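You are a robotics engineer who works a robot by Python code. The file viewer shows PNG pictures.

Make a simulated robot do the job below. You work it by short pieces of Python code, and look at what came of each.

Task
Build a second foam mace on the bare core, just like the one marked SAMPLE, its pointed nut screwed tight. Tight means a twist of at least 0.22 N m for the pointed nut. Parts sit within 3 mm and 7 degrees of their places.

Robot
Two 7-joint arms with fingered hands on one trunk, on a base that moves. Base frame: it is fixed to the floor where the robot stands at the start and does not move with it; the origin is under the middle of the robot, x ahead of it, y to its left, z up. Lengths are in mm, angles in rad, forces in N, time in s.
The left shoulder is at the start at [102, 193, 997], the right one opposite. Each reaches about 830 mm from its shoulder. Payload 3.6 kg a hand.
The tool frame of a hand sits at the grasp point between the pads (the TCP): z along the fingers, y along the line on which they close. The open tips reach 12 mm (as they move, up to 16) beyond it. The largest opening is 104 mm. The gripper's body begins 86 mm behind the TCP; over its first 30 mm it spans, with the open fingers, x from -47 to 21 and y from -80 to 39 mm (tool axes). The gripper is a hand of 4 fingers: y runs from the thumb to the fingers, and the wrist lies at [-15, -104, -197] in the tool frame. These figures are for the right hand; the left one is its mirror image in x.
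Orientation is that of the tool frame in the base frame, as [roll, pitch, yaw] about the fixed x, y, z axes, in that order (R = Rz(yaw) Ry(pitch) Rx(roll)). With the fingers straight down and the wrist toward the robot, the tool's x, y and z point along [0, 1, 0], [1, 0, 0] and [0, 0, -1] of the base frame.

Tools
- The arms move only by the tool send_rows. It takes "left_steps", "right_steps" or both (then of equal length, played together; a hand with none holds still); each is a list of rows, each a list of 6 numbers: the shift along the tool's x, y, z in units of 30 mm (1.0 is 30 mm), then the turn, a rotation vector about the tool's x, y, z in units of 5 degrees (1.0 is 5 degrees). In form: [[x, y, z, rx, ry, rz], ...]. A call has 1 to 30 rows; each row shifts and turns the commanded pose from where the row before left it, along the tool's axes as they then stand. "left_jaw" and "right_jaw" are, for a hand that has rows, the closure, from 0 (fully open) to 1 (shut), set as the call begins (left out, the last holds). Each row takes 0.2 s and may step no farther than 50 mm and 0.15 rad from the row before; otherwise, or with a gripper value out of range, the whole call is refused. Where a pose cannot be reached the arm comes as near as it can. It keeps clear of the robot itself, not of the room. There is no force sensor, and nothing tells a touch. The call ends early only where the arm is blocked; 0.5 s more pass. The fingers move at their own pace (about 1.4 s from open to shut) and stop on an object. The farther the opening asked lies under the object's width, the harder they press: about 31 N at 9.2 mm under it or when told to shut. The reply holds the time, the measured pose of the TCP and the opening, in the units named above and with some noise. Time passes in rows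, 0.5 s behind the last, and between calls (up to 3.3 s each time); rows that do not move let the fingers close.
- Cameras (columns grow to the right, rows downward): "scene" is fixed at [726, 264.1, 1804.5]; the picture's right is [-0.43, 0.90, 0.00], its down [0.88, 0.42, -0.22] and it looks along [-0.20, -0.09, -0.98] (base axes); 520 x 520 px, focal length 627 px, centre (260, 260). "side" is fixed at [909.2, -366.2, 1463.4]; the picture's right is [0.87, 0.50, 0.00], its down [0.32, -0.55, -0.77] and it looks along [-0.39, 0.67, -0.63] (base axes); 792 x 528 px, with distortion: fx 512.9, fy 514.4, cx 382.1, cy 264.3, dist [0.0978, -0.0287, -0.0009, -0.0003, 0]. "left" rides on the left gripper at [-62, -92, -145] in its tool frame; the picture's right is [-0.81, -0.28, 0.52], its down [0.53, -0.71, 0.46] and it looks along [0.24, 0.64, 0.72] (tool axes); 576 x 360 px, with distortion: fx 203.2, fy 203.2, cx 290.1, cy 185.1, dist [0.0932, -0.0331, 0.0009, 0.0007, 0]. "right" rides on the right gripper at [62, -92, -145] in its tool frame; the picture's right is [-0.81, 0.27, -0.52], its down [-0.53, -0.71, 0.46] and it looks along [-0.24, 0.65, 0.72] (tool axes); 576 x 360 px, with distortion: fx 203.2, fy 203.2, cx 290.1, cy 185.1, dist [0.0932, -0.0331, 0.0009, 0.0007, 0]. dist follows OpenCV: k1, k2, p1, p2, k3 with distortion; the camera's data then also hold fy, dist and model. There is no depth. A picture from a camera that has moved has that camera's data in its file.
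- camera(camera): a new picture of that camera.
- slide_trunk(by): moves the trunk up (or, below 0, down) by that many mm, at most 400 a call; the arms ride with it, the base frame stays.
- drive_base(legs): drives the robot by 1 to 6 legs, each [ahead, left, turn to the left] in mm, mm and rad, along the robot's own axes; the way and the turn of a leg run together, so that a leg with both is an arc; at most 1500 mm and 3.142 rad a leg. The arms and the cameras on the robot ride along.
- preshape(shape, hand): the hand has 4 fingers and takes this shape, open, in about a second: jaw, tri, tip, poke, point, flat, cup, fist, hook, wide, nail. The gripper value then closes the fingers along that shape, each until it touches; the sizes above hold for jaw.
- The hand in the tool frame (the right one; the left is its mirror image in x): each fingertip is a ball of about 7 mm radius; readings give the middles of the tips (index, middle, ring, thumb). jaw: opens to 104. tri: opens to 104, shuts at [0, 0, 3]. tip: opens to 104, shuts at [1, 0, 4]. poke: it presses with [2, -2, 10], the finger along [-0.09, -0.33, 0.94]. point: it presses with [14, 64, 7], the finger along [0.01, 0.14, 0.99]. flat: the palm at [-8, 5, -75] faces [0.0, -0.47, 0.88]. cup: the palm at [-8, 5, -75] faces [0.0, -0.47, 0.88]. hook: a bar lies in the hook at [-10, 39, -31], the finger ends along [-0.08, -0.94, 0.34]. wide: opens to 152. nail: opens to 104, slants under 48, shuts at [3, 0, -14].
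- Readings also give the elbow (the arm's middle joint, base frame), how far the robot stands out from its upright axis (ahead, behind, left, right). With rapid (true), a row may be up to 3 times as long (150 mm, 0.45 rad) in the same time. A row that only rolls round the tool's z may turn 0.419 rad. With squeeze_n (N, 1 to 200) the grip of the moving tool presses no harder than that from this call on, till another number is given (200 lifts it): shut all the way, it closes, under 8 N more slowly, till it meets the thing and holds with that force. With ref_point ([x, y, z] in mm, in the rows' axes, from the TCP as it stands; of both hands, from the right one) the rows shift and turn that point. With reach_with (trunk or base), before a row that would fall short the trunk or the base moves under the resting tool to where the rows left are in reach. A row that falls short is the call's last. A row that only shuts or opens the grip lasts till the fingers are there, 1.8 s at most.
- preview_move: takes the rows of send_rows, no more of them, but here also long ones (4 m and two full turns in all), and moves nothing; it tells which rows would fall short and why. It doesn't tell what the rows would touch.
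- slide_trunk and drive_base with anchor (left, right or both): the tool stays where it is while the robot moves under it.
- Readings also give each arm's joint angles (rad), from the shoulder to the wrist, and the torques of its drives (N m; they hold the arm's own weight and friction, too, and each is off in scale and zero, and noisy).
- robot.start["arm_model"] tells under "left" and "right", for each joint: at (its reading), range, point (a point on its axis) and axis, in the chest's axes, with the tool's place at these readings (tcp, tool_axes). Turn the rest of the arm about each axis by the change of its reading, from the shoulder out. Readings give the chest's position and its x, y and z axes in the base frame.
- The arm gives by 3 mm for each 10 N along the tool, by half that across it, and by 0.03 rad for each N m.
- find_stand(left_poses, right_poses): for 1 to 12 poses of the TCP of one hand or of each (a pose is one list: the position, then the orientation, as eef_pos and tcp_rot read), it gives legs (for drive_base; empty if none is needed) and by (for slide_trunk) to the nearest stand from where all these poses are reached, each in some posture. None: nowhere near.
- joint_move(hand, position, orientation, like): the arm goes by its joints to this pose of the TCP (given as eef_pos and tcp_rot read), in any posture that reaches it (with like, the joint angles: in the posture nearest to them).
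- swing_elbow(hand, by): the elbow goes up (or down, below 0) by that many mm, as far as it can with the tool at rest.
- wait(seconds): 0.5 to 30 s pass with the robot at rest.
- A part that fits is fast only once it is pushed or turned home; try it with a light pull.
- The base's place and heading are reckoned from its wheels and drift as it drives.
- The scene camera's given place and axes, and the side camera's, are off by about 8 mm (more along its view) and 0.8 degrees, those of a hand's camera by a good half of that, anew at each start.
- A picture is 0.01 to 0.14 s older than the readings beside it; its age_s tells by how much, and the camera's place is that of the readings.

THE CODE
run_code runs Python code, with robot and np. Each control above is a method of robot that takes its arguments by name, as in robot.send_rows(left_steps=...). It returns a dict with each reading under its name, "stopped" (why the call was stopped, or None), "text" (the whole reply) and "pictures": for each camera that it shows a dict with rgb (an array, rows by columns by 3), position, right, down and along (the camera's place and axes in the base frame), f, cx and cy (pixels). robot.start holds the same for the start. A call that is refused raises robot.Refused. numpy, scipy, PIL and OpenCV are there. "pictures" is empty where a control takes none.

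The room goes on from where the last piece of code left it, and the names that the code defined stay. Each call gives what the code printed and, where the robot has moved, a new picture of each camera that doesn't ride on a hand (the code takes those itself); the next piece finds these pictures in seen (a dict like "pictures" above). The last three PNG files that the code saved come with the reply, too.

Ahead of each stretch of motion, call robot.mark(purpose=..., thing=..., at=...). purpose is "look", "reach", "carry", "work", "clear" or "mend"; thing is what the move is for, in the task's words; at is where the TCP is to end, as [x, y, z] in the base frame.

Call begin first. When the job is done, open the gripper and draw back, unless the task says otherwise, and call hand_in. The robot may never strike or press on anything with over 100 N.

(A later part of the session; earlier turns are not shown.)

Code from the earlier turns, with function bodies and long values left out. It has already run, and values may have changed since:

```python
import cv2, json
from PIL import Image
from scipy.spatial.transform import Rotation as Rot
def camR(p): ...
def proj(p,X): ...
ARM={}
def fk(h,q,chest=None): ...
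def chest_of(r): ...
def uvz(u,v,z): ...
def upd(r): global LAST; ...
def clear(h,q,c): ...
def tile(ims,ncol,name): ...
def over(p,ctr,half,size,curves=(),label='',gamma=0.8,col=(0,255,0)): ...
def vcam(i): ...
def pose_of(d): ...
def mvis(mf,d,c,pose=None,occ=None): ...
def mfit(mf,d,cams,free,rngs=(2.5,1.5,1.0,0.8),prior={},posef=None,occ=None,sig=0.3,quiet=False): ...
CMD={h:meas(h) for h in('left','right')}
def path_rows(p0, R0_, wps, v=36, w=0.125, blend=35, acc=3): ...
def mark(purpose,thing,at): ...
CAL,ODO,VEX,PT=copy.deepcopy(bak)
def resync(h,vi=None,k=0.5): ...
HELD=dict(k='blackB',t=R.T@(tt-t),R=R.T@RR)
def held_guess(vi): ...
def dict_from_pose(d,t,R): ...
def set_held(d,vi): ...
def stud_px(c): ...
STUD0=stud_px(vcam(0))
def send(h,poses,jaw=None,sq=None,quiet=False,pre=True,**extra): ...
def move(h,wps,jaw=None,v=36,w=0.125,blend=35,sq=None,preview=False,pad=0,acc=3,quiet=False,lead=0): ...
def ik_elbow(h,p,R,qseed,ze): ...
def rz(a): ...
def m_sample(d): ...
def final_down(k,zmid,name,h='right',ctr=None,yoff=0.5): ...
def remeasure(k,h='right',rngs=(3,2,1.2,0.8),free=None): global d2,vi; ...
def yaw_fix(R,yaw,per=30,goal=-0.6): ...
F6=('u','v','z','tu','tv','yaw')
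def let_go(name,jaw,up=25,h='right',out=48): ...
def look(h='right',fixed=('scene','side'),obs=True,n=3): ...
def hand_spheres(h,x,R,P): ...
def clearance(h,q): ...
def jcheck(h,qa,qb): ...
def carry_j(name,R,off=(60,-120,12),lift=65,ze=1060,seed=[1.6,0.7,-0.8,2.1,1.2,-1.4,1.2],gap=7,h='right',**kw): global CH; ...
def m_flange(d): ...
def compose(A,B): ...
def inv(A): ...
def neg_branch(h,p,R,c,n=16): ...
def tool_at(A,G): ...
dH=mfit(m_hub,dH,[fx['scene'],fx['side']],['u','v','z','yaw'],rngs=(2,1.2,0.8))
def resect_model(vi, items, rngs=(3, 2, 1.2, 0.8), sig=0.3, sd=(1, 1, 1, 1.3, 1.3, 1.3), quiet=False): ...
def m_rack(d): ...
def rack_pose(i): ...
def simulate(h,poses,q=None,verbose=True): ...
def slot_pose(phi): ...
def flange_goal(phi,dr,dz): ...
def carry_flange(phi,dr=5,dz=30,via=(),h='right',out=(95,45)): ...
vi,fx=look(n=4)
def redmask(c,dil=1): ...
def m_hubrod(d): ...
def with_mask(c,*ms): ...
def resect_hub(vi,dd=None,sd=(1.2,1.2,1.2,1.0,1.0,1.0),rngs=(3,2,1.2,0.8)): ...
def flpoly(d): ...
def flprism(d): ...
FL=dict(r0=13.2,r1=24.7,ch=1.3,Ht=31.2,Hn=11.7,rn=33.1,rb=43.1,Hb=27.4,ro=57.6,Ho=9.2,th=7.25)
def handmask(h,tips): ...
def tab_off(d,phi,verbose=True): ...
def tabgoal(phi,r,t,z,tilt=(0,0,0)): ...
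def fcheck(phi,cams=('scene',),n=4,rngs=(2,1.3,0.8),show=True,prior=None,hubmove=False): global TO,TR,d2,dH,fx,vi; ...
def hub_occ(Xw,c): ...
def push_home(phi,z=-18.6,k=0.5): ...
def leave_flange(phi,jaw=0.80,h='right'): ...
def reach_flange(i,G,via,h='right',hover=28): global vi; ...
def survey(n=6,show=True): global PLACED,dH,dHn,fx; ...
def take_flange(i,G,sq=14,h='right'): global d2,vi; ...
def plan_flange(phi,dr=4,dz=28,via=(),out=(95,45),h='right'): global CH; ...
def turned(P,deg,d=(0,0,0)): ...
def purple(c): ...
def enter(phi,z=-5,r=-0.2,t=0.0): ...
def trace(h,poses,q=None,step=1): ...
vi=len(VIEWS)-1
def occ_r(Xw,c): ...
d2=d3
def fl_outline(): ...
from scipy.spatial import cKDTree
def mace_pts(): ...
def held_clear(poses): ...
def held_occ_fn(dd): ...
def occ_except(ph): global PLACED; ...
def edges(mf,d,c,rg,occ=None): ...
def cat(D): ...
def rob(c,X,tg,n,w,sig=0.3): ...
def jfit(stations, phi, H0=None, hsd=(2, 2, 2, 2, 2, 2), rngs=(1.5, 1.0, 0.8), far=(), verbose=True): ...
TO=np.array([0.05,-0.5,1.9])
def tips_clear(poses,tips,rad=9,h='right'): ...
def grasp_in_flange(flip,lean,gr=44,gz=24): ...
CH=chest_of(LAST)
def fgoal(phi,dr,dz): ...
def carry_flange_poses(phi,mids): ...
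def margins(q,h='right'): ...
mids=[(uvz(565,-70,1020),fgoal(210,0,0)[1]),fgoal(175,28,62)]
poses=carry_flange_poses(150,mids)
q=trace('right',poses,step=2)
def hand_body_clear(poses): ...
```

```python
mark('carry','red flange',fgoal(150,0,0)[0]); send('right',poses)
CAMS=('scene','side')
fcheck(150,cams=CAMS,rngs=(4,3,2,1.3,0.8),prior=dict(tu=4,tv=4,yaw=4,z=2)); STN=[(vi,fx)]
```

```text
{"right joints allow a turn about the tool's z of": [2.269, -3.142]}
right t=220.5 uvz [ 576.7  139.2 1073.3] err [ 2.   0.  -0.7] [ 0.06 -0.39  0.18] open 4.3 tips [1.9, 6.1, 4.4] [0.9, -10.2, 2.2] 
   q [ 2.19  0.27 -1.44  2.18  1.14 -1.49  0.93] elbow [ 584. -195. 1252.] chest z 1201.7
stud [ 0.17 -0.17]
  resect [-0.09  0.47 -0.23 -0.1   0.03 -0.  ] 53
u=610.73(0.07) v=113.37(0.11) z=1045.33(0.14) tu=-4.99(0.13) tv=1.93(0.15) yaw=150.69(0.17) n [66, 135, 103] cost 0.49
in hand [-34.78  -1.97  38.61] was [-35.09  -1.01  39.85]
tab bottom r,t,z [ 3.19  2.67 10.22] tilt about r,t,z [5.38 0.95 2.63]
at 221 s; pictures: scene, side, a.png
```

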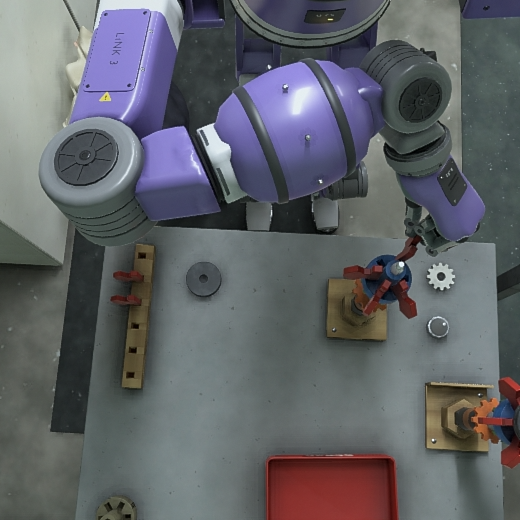

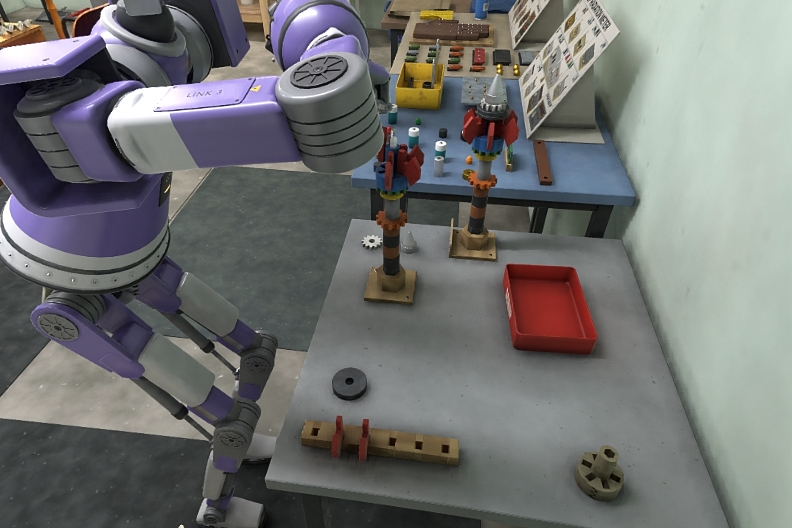

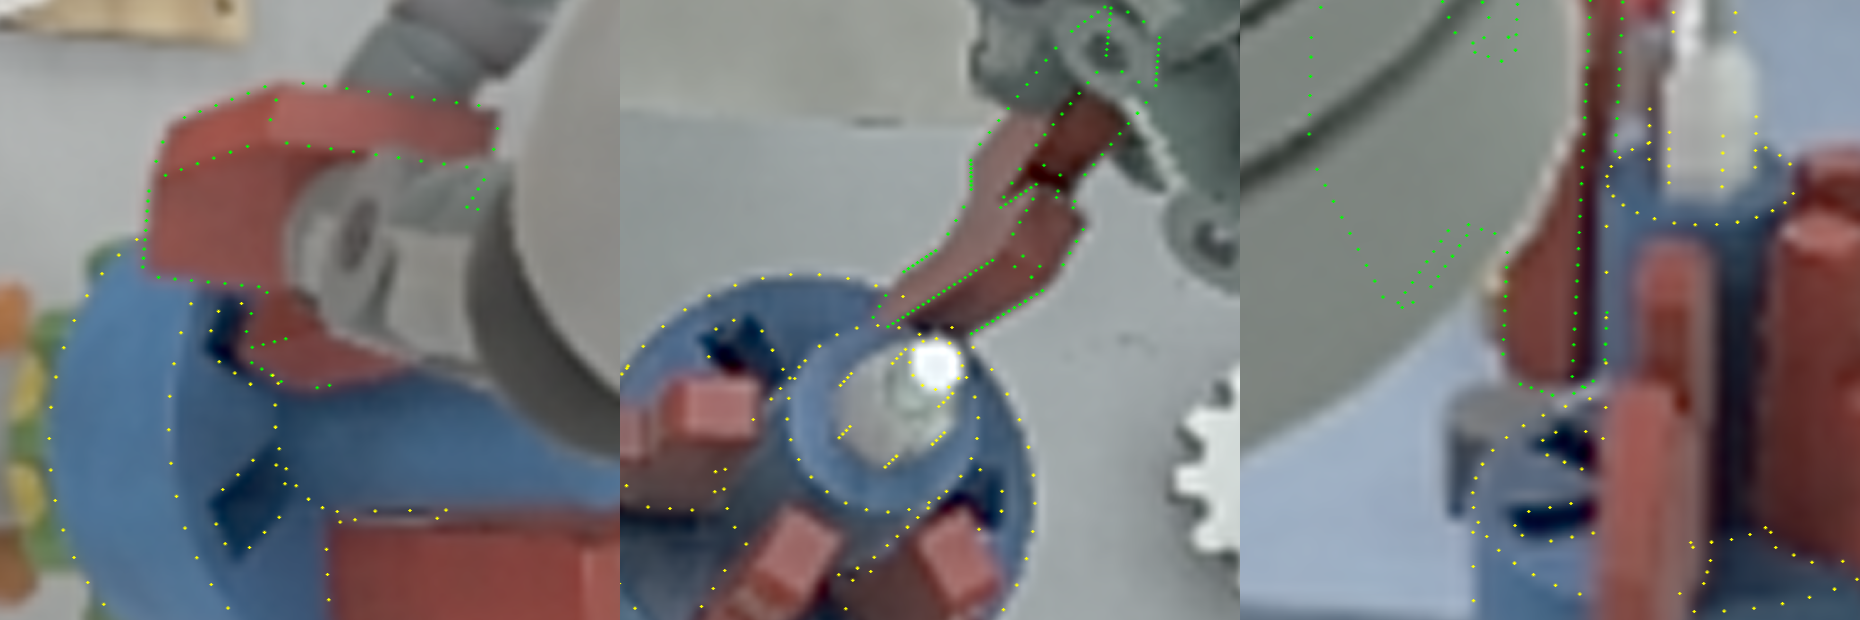

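```python
def arm_mask(c,h='right',re=76,rw=62):
    global CH
    CH=chest_of(LAST); x,R,P,A=fk(h,np.array(LAST[h+'_joint angles']),CH); m=np.zeros(c['rgb'].shape[:2],np.uint8)
    for ctr,r in((P[3],re),(P[5],rw)):
        a=proj(c,ctr)[0]; cv2.circle(m,(int(round(a[0])),int(round(a[1]))),int(round(r*c['f']/((ctr-c['position'])@camR(c))[2])),1,-1)
    return m>0
def jcheck_fl(phi,st=None,apply=True,**kw):
    global d2,TO,TR
    for c in fx.values(): c['mask']=c['mask']|arm_mask(c)
    dd,H,x=jfit(st or [(vi,fx)],phi,**kw)
    if apply:
        d2=dd; HELD.update(t=H[0],R=H[1]); VEX[vi]=x[-6:]; TO,TR=tab_off(d2,phi,False); resync('right',vi,1.0)
jcheck_fl(150)
c=fx['side']; im=c['rgb'].astype(np.uint8).copy(); im[c['mask']]=im[c['mask']]//2; Image.fromarray(im[40:240,260:460]).resize((800,800),Image.BICUBIC).save('b.png')
```

```text
H [-35.17  -1.77  39.68] cams [-0.08  0.3  -0.93 -0.35  0.36  0.24] n [(145, [65, 134, 0])] sd tab [0.21 0.12 0.22]
tab bottom r,t,z [2.85 2.69 9.8 ] tilt about r,t,z [5.38 1.04 2.16]
at 221 s; pictures: b.png
```

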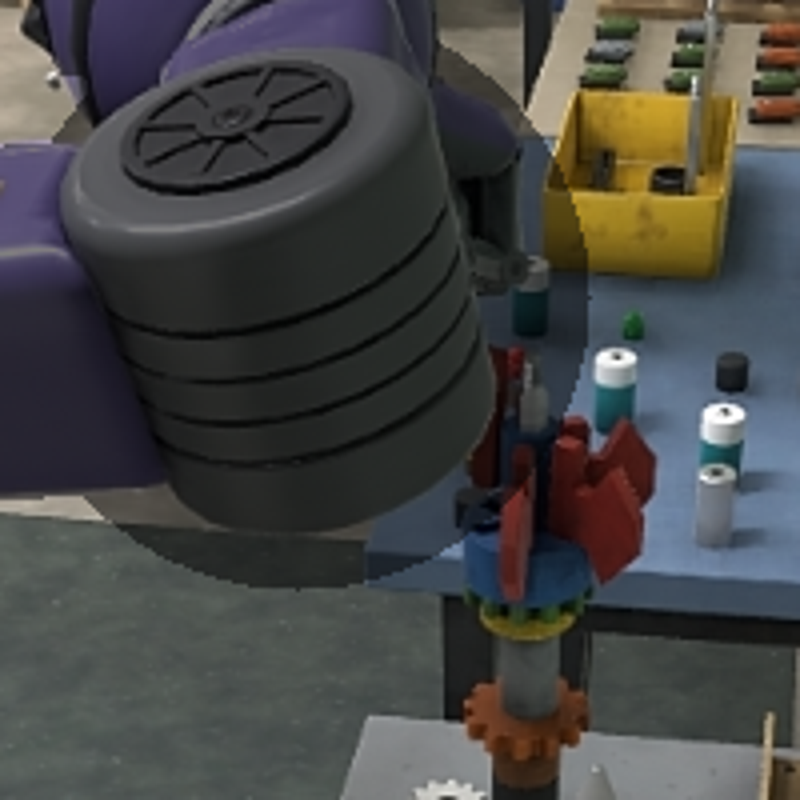

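```python
def jcheck_fl(phi,st=None,apply=True,**kw):
    global d2,TO,TR
    for c in fx.values(): c['mask']=purple(c)|~redmask(c,2)
    dd,H,x=jfit(st or [(vi,fx)],phi,**kw)
    if apply:
        d2=dd; HELD.update(t=H[0],R=H[1]); VEX[vi]=x[-6:]; TO,TR=tab_off(d2,phi,False); resync('right',vi,1.0)
jcheck_fl(150)
g=tabgoal(150,-0.2,0,3.0); simulate('right',[g]); move('right',[g],v=6,w=0.03,acc=2)
fcheck(150,cams=CAMS,rngs=(3,2,1.3,0.8),prior=dict(tu=2,tv=2,yaw=2,z=2)); jcheck_fl(150)
```

```text
H [-34.85  -1.67  39.53] cams [-0.09  0.28 -1.06 -0.18  0.35  0.22] n [(145, [66, 76, 65])] sd tab [0.21 0.17 0.2 ]
tab bottom r,t,z [ 3.4   2.81 10.07] tilt about r,t,z [5.52 0.64 2.62]
end q [ 2.16  0.31 -1.46  2.27  1.02 -1.48  1.04] elbow [ 585. -207. 1239.] min margin 0.25 err 0.0 torso 190 clear [-18. 141. 294.]
{"right joints allow a turn about the tool's z of": [2.094, -3.84]}
right t=221.8 uvz [ 578.9  137.3 1067.8] err [0.9 0.6 0.7] [-0.15  0.41 -0.  ] open 4.4 tips [0.6, 6.1, 3.6] [2.6, -10.9, 2.6] 
   q [ 2.16  0.31 -1.45  2.26  1.02 -1.48  1.03] elbow [ 585. -208. 1237.] chest z 1201.7
stud [ 0.16 -0.17]
  resect [-1.66 -0.8   0.59  0.19 -0.17  0.08] 51
u=613.92(0.11) v=111.92(0.17) z=1037.55(0.15) tu=-0.37(0.18) tv=1.33(0.18) yaw=146.63(0.24) n [53, 82, 110] cost 0.73
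in hand [-34.52  -2.45  40.01] was [-34.85  -1.67  39.53]
tab bottom r,t,z [ 0.31 -0.42  2.91] tilt about r,t,z [ 1.13 -0.85 -1.35]
H [-34.49  -2.2   40.11] cams [-1.68 -0.52  0.56  0.32  0.    0.29] n [(136, [51, 55, 65])] sd tab [0.27 0.19 0.19]
tab bottom r,t,z [ 0.19 -0.35  2.78] tilt about r,t,z [ 1.36 -0.95 -1.21]
at 222 s; pictures: scene, side, a.png
```

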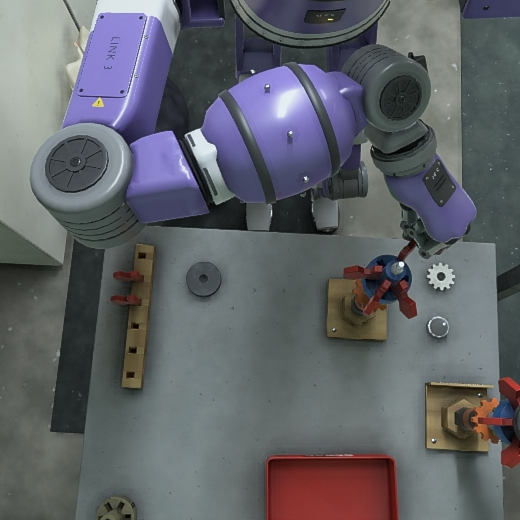

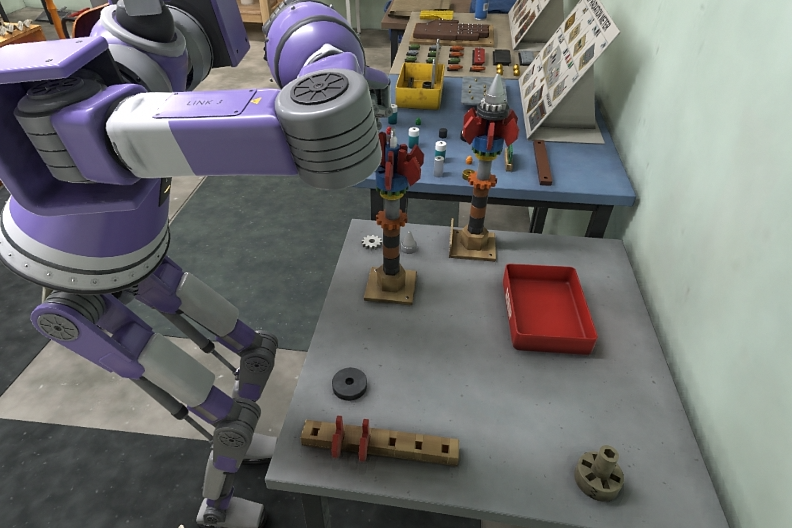

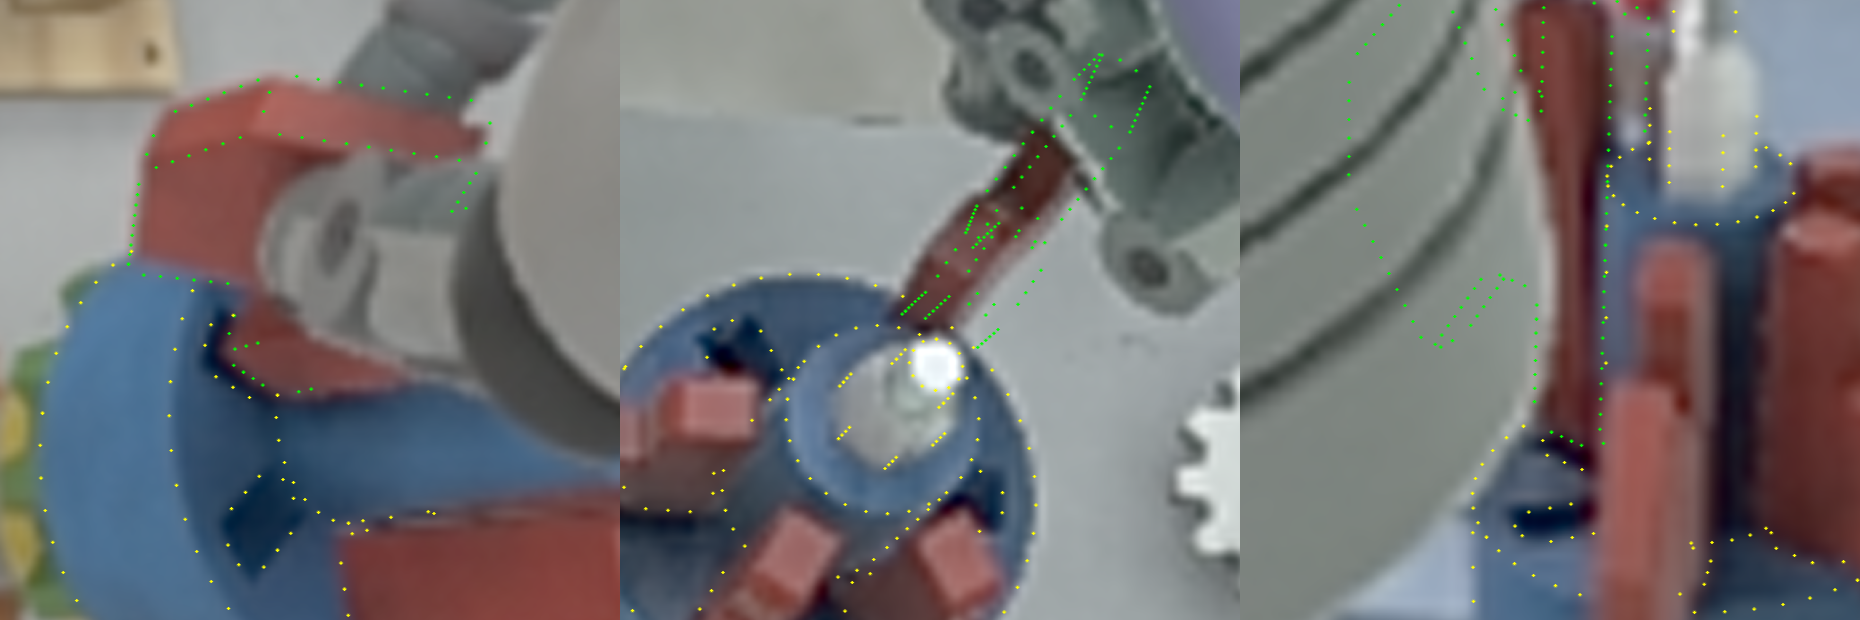

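```python
def fl_pose(phi,r,t,z,tilt):
    Rr=Rot.from_rotvec(np.radians(tilt)).as_matrix(); c=np.array([(FL['r0']+FL['r1'])/2,0,13.1-FL['Ht']])
    return compose(slot_pose(phi),(np.array([(dH['s0']+dH['s1'])/2+r,t,z])-Rr@c,Rr))
def fshow(phi,dd,name='a.png'):
    ims=[]
    for c in [vcam(vi)]+list(fx.values()):
        Xw,T,a,n_,vis=mvis(m_flange,dd,c,occ=hub_occ); _,_,a2,_,v2=mvis(m_hubrod,dH,with_mask(dict(c,mask=None),redmask(c,0))); ctr=proj(c,compose(slot_pose(phi),(np.array([24,0,18.]),np.eye(3)))[0])[0]
        ims.append(over(c,ctr,36*c['f']/np.linalg.norm(c['position']-pose_of(dd)[0])*1.15,620,[a[vis],a2[v2]],gamma=0.6,col=[(0,255,0),(255,255,0)]))
    tile(ims,3,name)
def multistart(phi,starts):
    res=[]
    for c in fx.values(): c['mask']=purple(c)|~redmask(c,3)
    for tl in starts:
        d=dict_from_pose(FL,*fl_pose(phi,*TO,tl)); d=mfit(m_flange,d,[vcam(vi)]+list(fx.values()),F6,rngs=(2,1.3,0.8),prior=dict(tu=5,tv=5,yaw=5,z=3),occ=hub_occ,quiet=True)
        print(tl,'cost %.2f'%d['_cost'],d['_n'],end=' '); tab_off(d,phi); res.append(d)
    return min(res,key=lambda d:d['_cost'])
db=multistart(150,[(a,0,b) for a in(-4,-2,0,2) for b in(-3,0,3)]); fshow(150,db)
```

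```text
(-4, 0, -3) cost 0.61 [60, 67, 74] tab bottom r,t,z [-1.22 -0.8   2.81] tilt about r,t,z [-4.38  1.34 -6.49]
(-4, 0, 0) cost 0.57 [51, 67, 72] tab bottom r,t,z [-1.31 -0.74  2.86] tilt about r,t,z [-4.33  1.52 -6.43]
(-4, 0, 3) cost 0.63 [33, 36, 67] tab bottom r,t,z [-0.48 -0.03  3.19] tilt about r,t,z [-4.4   1.24  3.9 ]
(-2, 0, -3) cost 0.59 [60, 66, 73] tab bottom r,t,z [-1.19 -0.81  2.87] tilt about r,t,z [-4.41  1.33 -6.45]
(-2, 0, 0) cost 0.63 [59, 68, 74] tab bottom r,t,z [-1.25 -0.77  2.82] tilt about r,t,z [-4.36  1.36 -6.55]
(-2, 0, 3) cost 0.78 [28, 72, 67] tab bottom r,t,z [-0.76  0.78  4.49] tilt about r,t,z [-1.27  0.95  2.4 ]
(0, 0, -3) cost 0.75 [63, 42, 70] tab bottom r,t,z [-0.63 -0.81  2.13] tilt about r,t,z [-2.19 -0.37 -5.11]
(0, 0, 0) cost 0.80 [56, 74, 70] tab bottom r,t,z [-0.3  -0.18  3.81] tilt about r,t,z [-1.58  0.72 -3.08]
(0, 0, 3) cost 0.77 [31, 67, 71] tab bottom r,t,z [-0.79  0.24  3.65] tilt about r,t,z [-1.19  0.82 -1.45]
(2, 0, -3) cost 0.66 [45, 54, 62] tab bottom r,t,z [-0.08 -0.26  2.61] tilt about r,t,z [ 3.04 -0.57 -0.78]
(2, 0, 0) cost 0.73 [51, 63, 66] tab bottom r,t,z [ 0.09 -0.45  2.66] tilt about r,t,z [ 1.32 -0.95 -0.95]
(2, 0, 3) cost 0.83 [44, 57, 71] tab bottom r,t,z [0.35 0.32 3.33] tilt about r,t,z [ 3.2  -0.45  1.99]
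at 222 s; pictures: a.png
```

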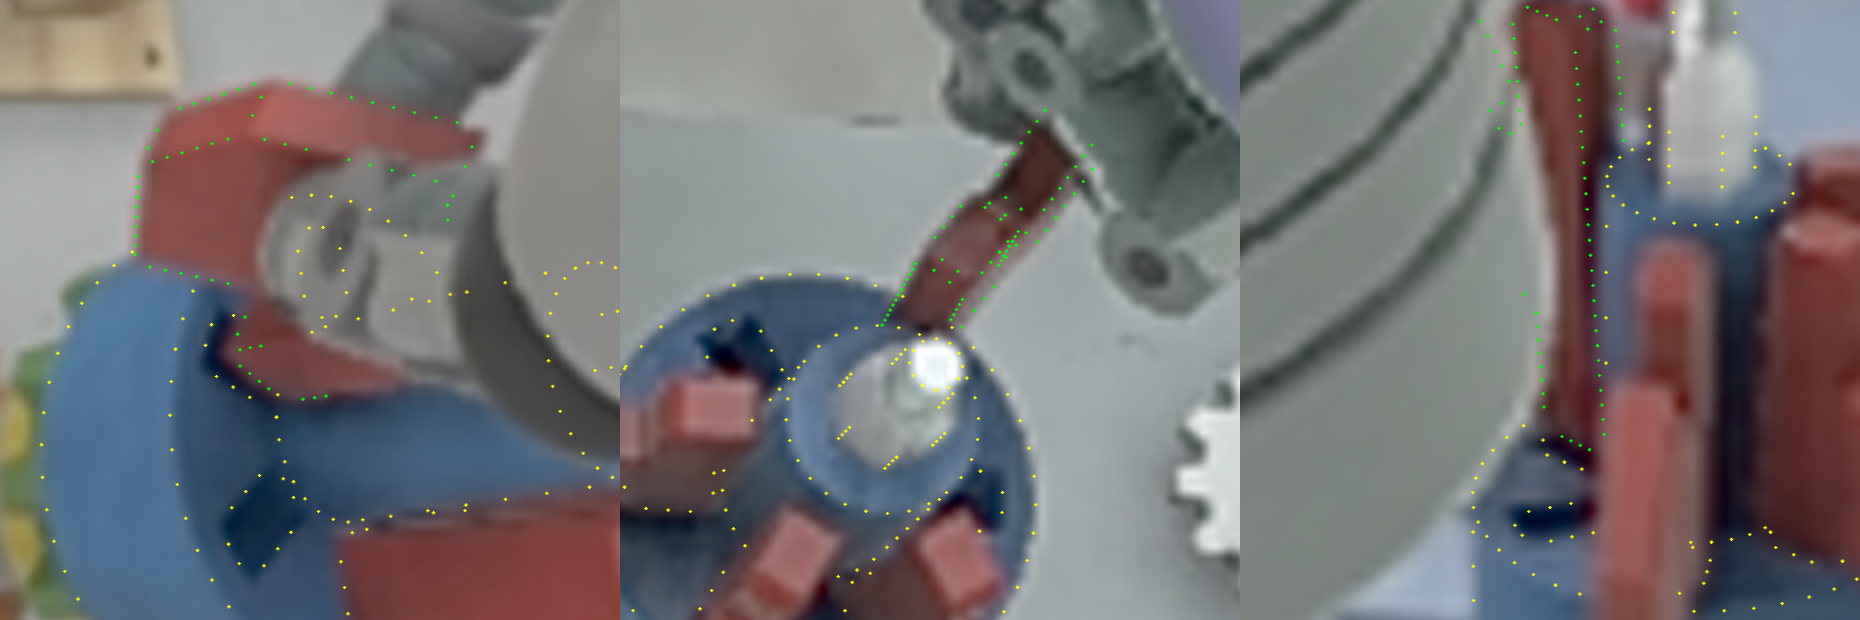

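```python
set_held(db,vi); d2=db; jcheck_fl(150,hsd=(2,2,2,3,3,3)); old=(vi,fx)
fcheck(150,cams=CAMS,rngs=(1.3,0.8),prior=dict(tu=2,tv=2,yaw=2,z=2),show=False); jcheck_fl(150,hsd=(2,2,2,3,3,3)); fshow(150,d2)
print(LAST['right_fingertips'],LAST['time_s'])
c=vcam(vi); Image.fromarray(over(c,np.array([310,220.]),80,1000,[],gamma=0.7)).save('b.png')
c=fx['scene']; Image.fromarray(over(c,np.array([415,255.]),45,1000,[],gamma=0.7)).save('c.png')
```

```text
in hand [-35.43  -5.17  39.38] was [-34.49  -2.2   40.11]
H [-35.4   -5.13  39.67] cams [-1.74 -0.66  0.37  0.26  0.21  0.18] n [(136, [60, 62, 69])] sd tab [0.27 0.16 0.19]
tab bottom r,t,z [-1.11 -0.83  2.82] tilt about r,t,z [-4.39  1.26 -6.55]
stud [ 0.16 -0.17]
  resect [-1.67 -0.81  0.58  0.19 -0.17  0.08] 51
u=612.76(0.10) v=109.00(0.11) z=1038.00(0.14) tu=2.93(0.16) tv=-3.64(0.21) yaw=141.15(0.16) n [59, 87, 109] cost 0.59
in hand [-35.42  -5.45  39.58] was [-35.4   -5.13  39.67]
tab bottom r,t,z [-1.15 -0.85  2.79] tilt about r,t,z [-4.4   1.33 -6.91]
H [-35.44  -5.15  39.65] cams [-1.74 -0.72  0.29  0.24  0.19  0.14] n [(136, [58, 61, 69])] sd tab [0.3  0.16 0.19]
tab bottom r,t,z [-1.1  -0.8   2.89] tilt about r,t,z [-4.38  1.34 -6.6 ]
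[[0.6, 6.1, 3.6], [-8.0, -2.6, -57.4], [-25.2, -4.2, -65.5], [2.6, -10.9, 2.6]] 221.8
at 222 s; pictures: a.png, b.png, c.png
```

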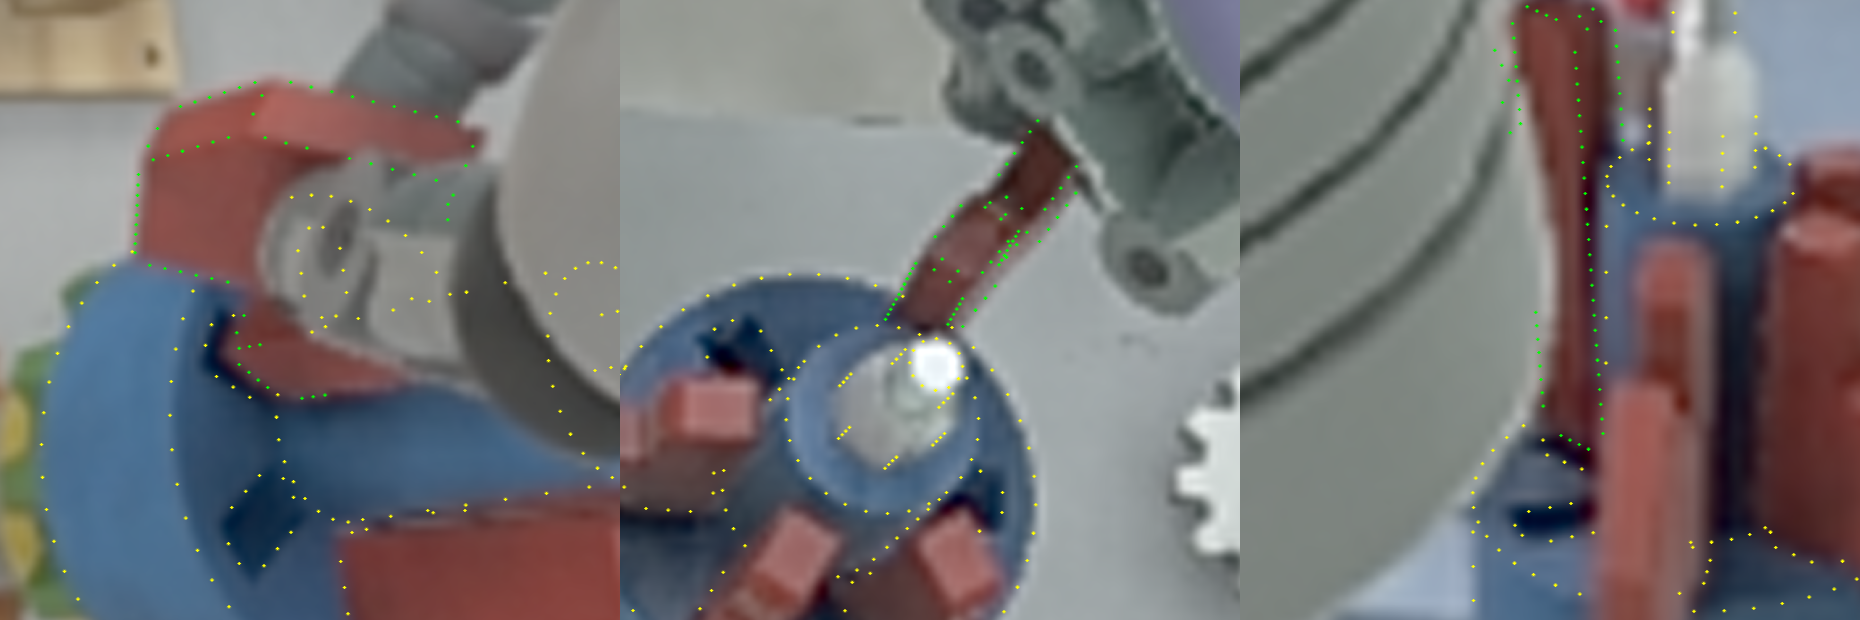

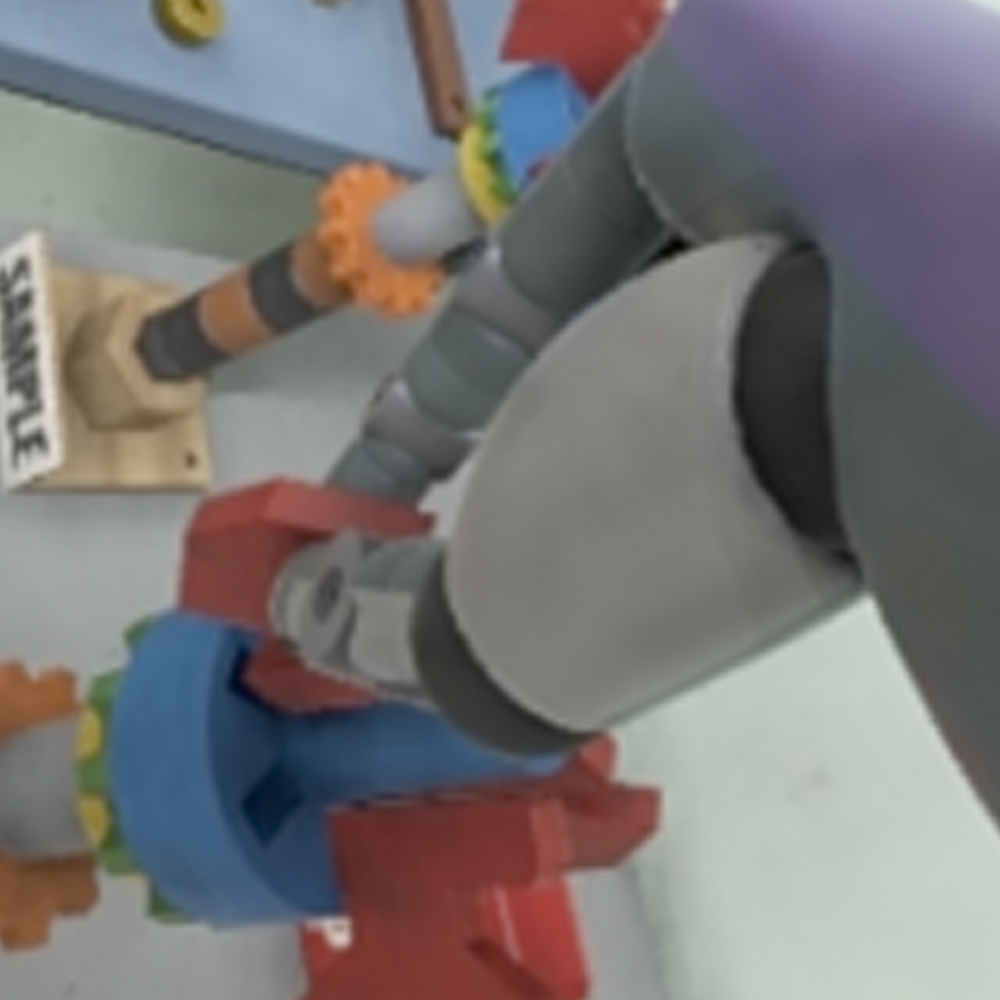

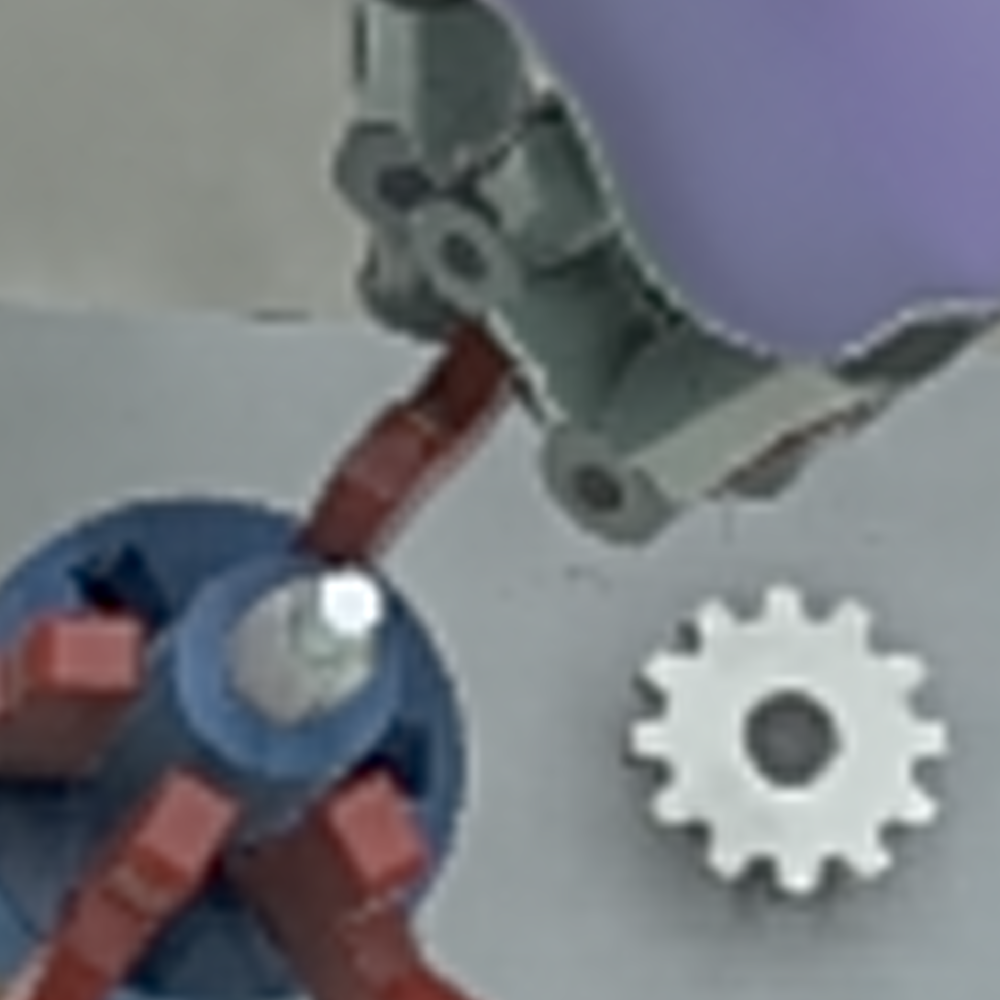

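```python
def greymask(c):
    im=c['rgb']; g=(np.abs(im[...,0]-im[...,1])<14)&(im[...,1]-im[...,2]>-3)&(im[...,1]>50)&(im[...,1]<200)
    return cv2.dilate(g.astype(np.uint8),np.ones((3,3),np.uint8))>0
fx['scene']['mask']=purple(fx['scene'])|~redmask(fx['scene'],3); fx['side']['mask']=purple(fx['side'])|~redmask(fx['side'],2)|greymask(fx['side'])
res=[]
for r_,tl in [(r_,(-4,b,c_)) for r_,b in((-1.1,1.3),(0.3,-1.5),(1,-3)) for c_ in(-6.5,-4,-9)]:
    d=dict_from_pose(FL,*fl_pose(150,r_,-0.8,2.8,tl)); d=mfit(m_flange,d,[vcam(vi)]+list(fx.values()),F6,rngs=(1.5,1.2,0.8),prior=dict(tu=5,tv=5,yaw=5,z=3),occ=hub_occ,quiet=True)
    print(tl,'cost %.2f'%d['_cost'],d['_n'],end=' '); tab_off(d,150); res.append(d)
db=min(res,key=lambda d:d['_cost']); fshow(150,db)
```

```text
(-4, 1.3, -6.5) cost 0.53 [58, 68, 42] tab bottom r,t,z [-1.08 -0.8   2.74] tilt about r,t,z [-4.33  1.16 -6.65]
(-4, 1.3, -4) cost 0.52 [58, 67, 42] tab bottom r,t,z [-1.02 -0.78  2.8 ] tilt about r,t,z [-4.3   1.08 -6.62]
(-4, 1.3, -9) cost 0.50 [58, 66, 41] tab bottom r,t,z [-1.04 -0.77  2.79] tilt about r,t,z [-4.29  1.11 -6.65]
(-4, -1.5, -6.5) cost 0.53 [58, 67, 43] tab bottom r,t,z [-1.03 -0.8   2.73] tilt about r,t,z [-4.34  1.06 -6.63]
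(-4, -1.5, -4) cost 0.54 [57, 71, 44] tab bottom r,t,z [-0.92 -0.82  2.63] tilt about r,t,z [-4.34  0.76 -6.66]
(-4, -1.5, -9) cost 0.53 [58, 69, 43] tab bottom r,t,z [-1.02 -0.8   2.74] tilt about r,t,z [-4.34  1.06 -6.63]
(-4, -3, -6.5) cost 0.53 [59, 75, 42] tab bottom r,t,z [-0.56 -0.84  2.45] tilt about r,t,z [-4.31  0.01 -6.59]
(-4, -3, -4) cost 0.53 [59, 75, 42] tab bottom r,t,z [-0.56 -0.84  2.45] tilt about r,t,z [-4.3   0.01 -6.59]
(-4, -3, -9) cost 0.53 [59, 75, 42] tab bottom r,t,z [-0.57 -0.83  2.45] tilt about r,t,z [-4.3   0.02 -6.61]
at 222 s; pictures: a.png
```

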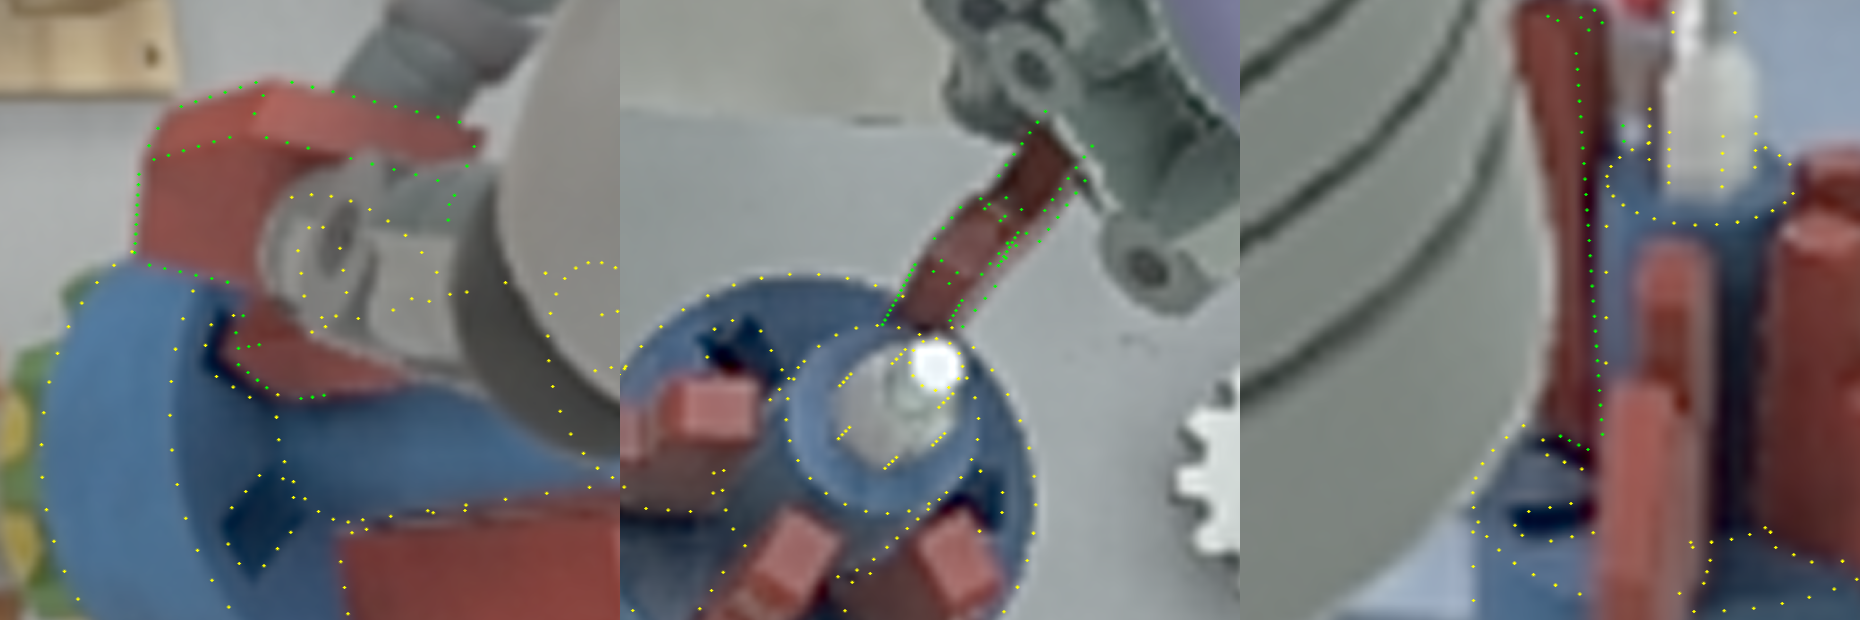

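```python
db=dict_from_pose(FL,*fl_pose(150,-0.8,-0.8,2.6,(-4.3,0.5,-6.6))); set_held(db,vi); resync('right',vi,1.0)
g=tabgoal(150,0.1,0,3.0); simulate('right',[g]); move('right',[g],v=4,w=0.03,acc=2)
def fcheck2(phi,cams=None,ms=True):
    global vi,fx,d2,TO,TR
    vi,fx=look(fixed=cams or CAMS,n=4); VEX[vi]=VEX.get(vi-1,np.zeros(6)).copy()
    s=stud_px(fx['scene']); print('stud',None if s is None else (s-STUD0).round(2))
    resect_hub(vi); mf,d=held_guess(vi); d.update(FL); TO,TR=tab_off(d,phi)
    for k,c in fx.items(): c['mask']=purple(c)|~redmask(c,3)|(greymask(c) if k=='side' else False)
    res=[]
    for dl in ([(0,0,0),(3,0,4),(-3,0,-4),(3,0,-3),(-3,0,3)] if ms else [(0,0,0)]):
        d=dict_from_pose(FL,*fl_pose(phi,*TO,TR+np.array(dl))); d=mfit(m_flange,d,[vcam(vi)]+list(fx.values()),F6,rngs=(3,2,1.3,0.8),prior=dict(tu=4,tv=4,yaw=4,z=3),occ=hub_occ,quiet=True)
        print('  ',dl,'cost %.2f'%d['_cost'],d['_n'],end=' '); tab_off(d,phi); res.append(d)
    d2=min(res,key=lambda d:d['_cost']); set_held(d2,vi)
    dd,H,x=jfit([(vi,fx)],phi); d2=dd; HELD.update(t=H[0],R=H[1]); VEX[vi]=x[-6:]; TO,TR=tab_off(d2,phi,False); resync('right',vi,1.0); fshow(phi,d2)
fcheck2(150)
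```

```text
in hand [-35.27  -5.17  40.17] was [-35.44  -5.15  39.65]
end q [ 2.16  0.32 -1.44  2.2   1.14 -1.41  0.86] elbow [ 584. -211. 1239.] min margin 0.31 err 0.0 torso 203 clear [-17. 138. 295.]
{"right joints allow a turn about the tool's z of": [2.269, -3.665]}
right t=223.3 uvz [ 579.2  137.2 1068.7] err [ 1.5 -0.5  0.7] [ 0.1   0.13 -0.24] open 4.6 tips [0.6, 6.1, 3.6] [0.9, -11.1, 3.5] 
   q [ 2.15  0.32 -1.43  2.2   1.13 -1.41  0.86] elbow [ 584. -213. 1240.] chest z 1201.7
stud [ 0.18 -0.21]
  resect [ 0.12  0.69  0.01 -0.1   0.08 -0.04] 48
tab bottom r,t,z [0.22 0.11 3.57] tilt about r,t,z [-0.08 -0.09 -0.15]
   (0, 0, 0) cost 0.41 [59, 75, 46] tab bottom r,t,z [0.66 0.53 4.44] tilt about r,t,z [ 0.78 -0.79  1.35]
   (3, 0, 4) cost 0.41 [59, 76, 45] tab bottom r,t,z [0.7  0.52 4.48] tilt about r,t,z [ 0.76 -0.81  1.4 ]
   (-3, 0, -4) cost 0.49 [61, 67, 48] tab bottom r,t,z [0.57 0.56 4.38] tilt about r,t,z [ 0.33 -0.76  0.66]
   (3, 0, -3) cost 0.62 [42, 69, 45] tab bottom r,t,z [0.37 0.56 4.21] tilt about r,t,z [ 0.9  -0.35  0.22]
   (-3, 0, 3) cost 0.42 [58, 79, 41] tab bottom r,t,z [0.73 0.5  4.44] tilt about r,t,z [ 0.72 -0.87  1.41]
in hand [-35.2   -4.79  39.46] was [-35.27  -5.17  40.17]
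H [-35.18  -4.62  39.34] cams [-0.15  1.04  0.29 -0.08  0.29 -0.25] n [(157, [59, 76, 43])] sd tab [0.24 0.14 0.19]
tab bottom r,t,z [0.53 0.52 4.14] tilt about r,t,z [ 0.74 -0.73  1.61]
at 223 s; pictures: scene, side, a.png
```

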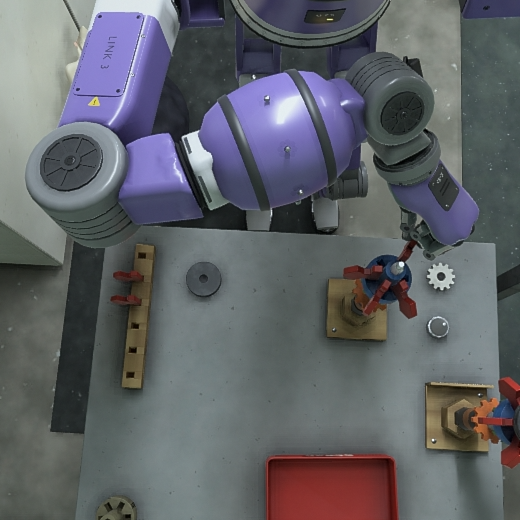

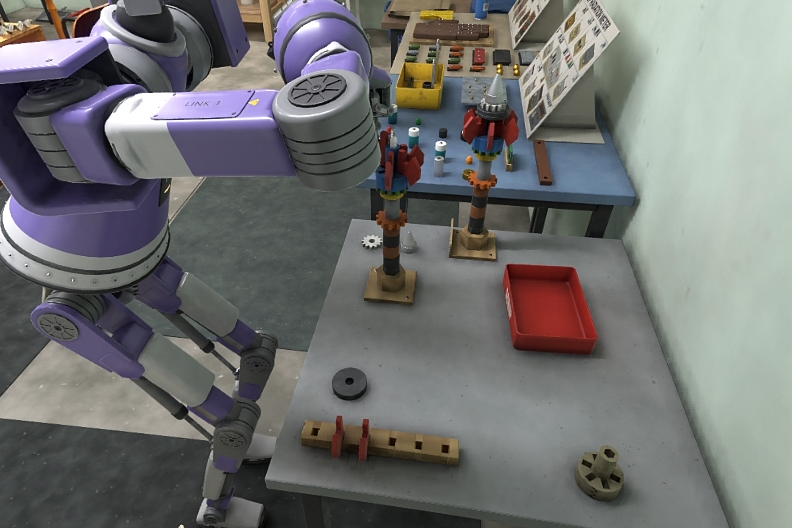

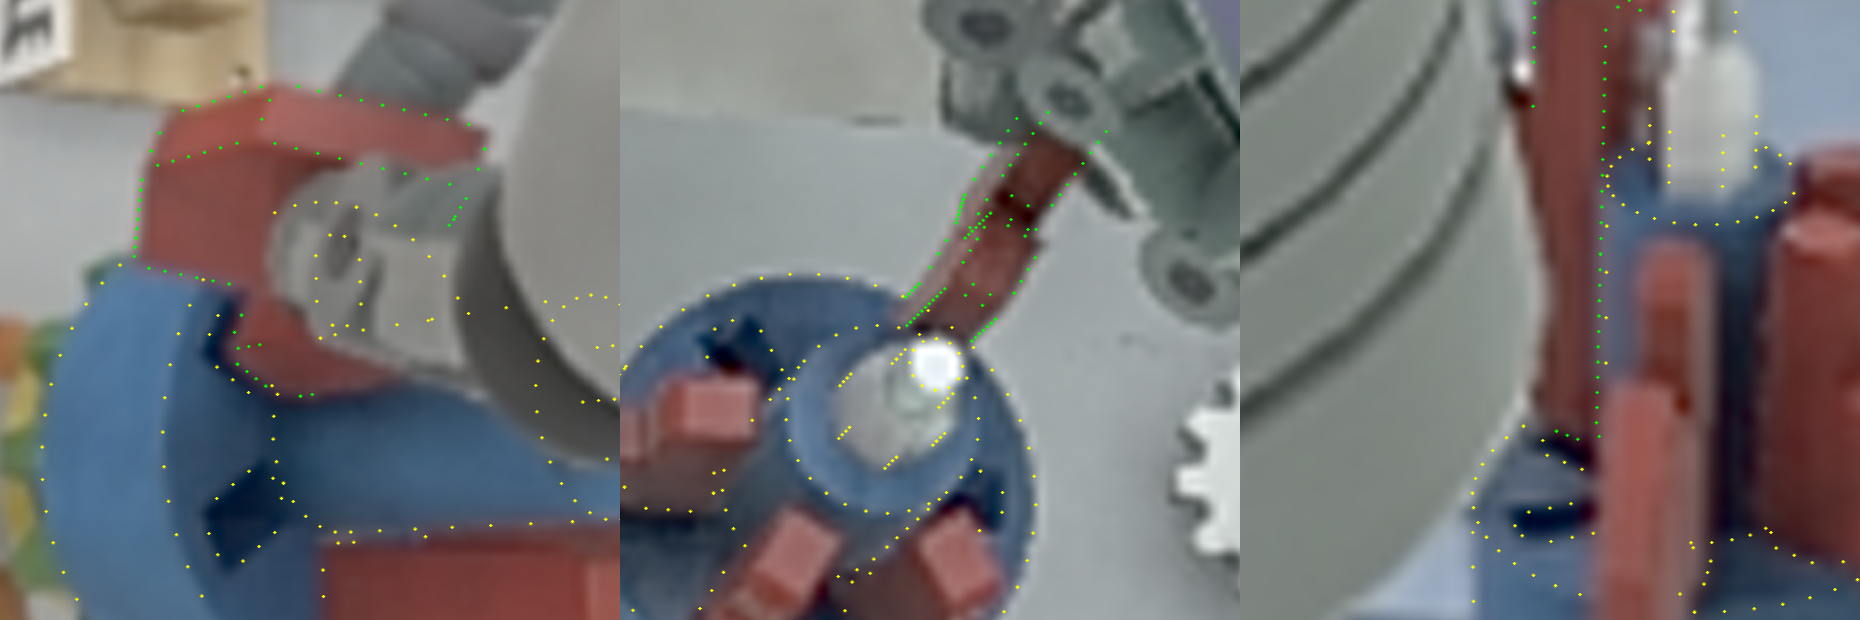

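```python
def enter2(phi,r=0.0,t=0.0,z=-5,k=0.7):
    tl=TR*(1-k); mark('carry','red flange',tabgoal(phi,r,t,-18)[0])
    move('right',[tabgoal(phi,r,t,min(TO[2],2.0),tl),tabgoal(phi,r,t,z,tl)],v=3,blend=0.5,acc=1); fcheck2(phi)
enter2(150,r=0.1)
```

```text
{"right joints allow a turn about the tool's z of": [2.269, -3.665]}
right t=224.3 uvz [ 579.7  137.6 1060.1] err [ 1.7 -0.3  1.3] [-0.14 -0.26  0.04] open 4.7 tips [0.6, 6.1, 3.6] [1.2, -11.3, 2.0] 
   q [ 2.14  0.32 -1.46  2.22  1.08 -1.43  0.89] elbow [ 585. -209. 1233.] chest z 1201.7
stud [ 0.19 -0.13]
  resect [-0.77 -1.04  0.97  0.25 -0.03  0.04] 45
tab bottom r,t,z [-0.03  0.1  -4.56] tilt about r,t,z [ 0.27 -0.02  0.61]
   (0, 0, 0) cost 0.54 [54, 65, 40] tab bottom r,t,z [ 0.02 -0.11 -4.11] tilt about r,t,z [0.62 0.28 1.69]
   (3, 0, 4) cost 0.53 [53, 64, 40] tab bottom r,t,z [ 0.04 -0.12 -4.12] tilt about r,t,z [0.61 0.26 1.71]
   (-3, 0, -4) cost 0.71 [54, 51, 36] tab bottom r,t,z [-0.39  0.57 -4.48] tilt about r,t,z [-0.33  0.33 -1.01]
   (3, 0, -3) cost 0.54 [54, 65, 40] tab bottom r,t,z [ 0.02 -0.14 -4.07] tilt about r,t,z [0.59 0.32 1.74]
   (-3, 0, 3) cost 0.64 [56, 50, 41] tab bottom r,t,z [-0.09  0.42 -3.8 ] tilt about r,t,z [-0.18  0.48  0.14]
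in hand [-35.19  -3.92  38.79] was [-35.18  -4.62  39.34]
H [-35.39  -3.68  39.29] cams [-0.91 -1.32  0.32  0.28  0.04 -0.21] n [(157, [54, 68, 40])] sd tab [0.33 0.2  0.22]
tab bottom r,t,z [ 0.22 -0.09 -4.15] tilt about r,t,z [0.68 0.35 1.7 ]
at 224 s; pictures: scene, side, a.png
```

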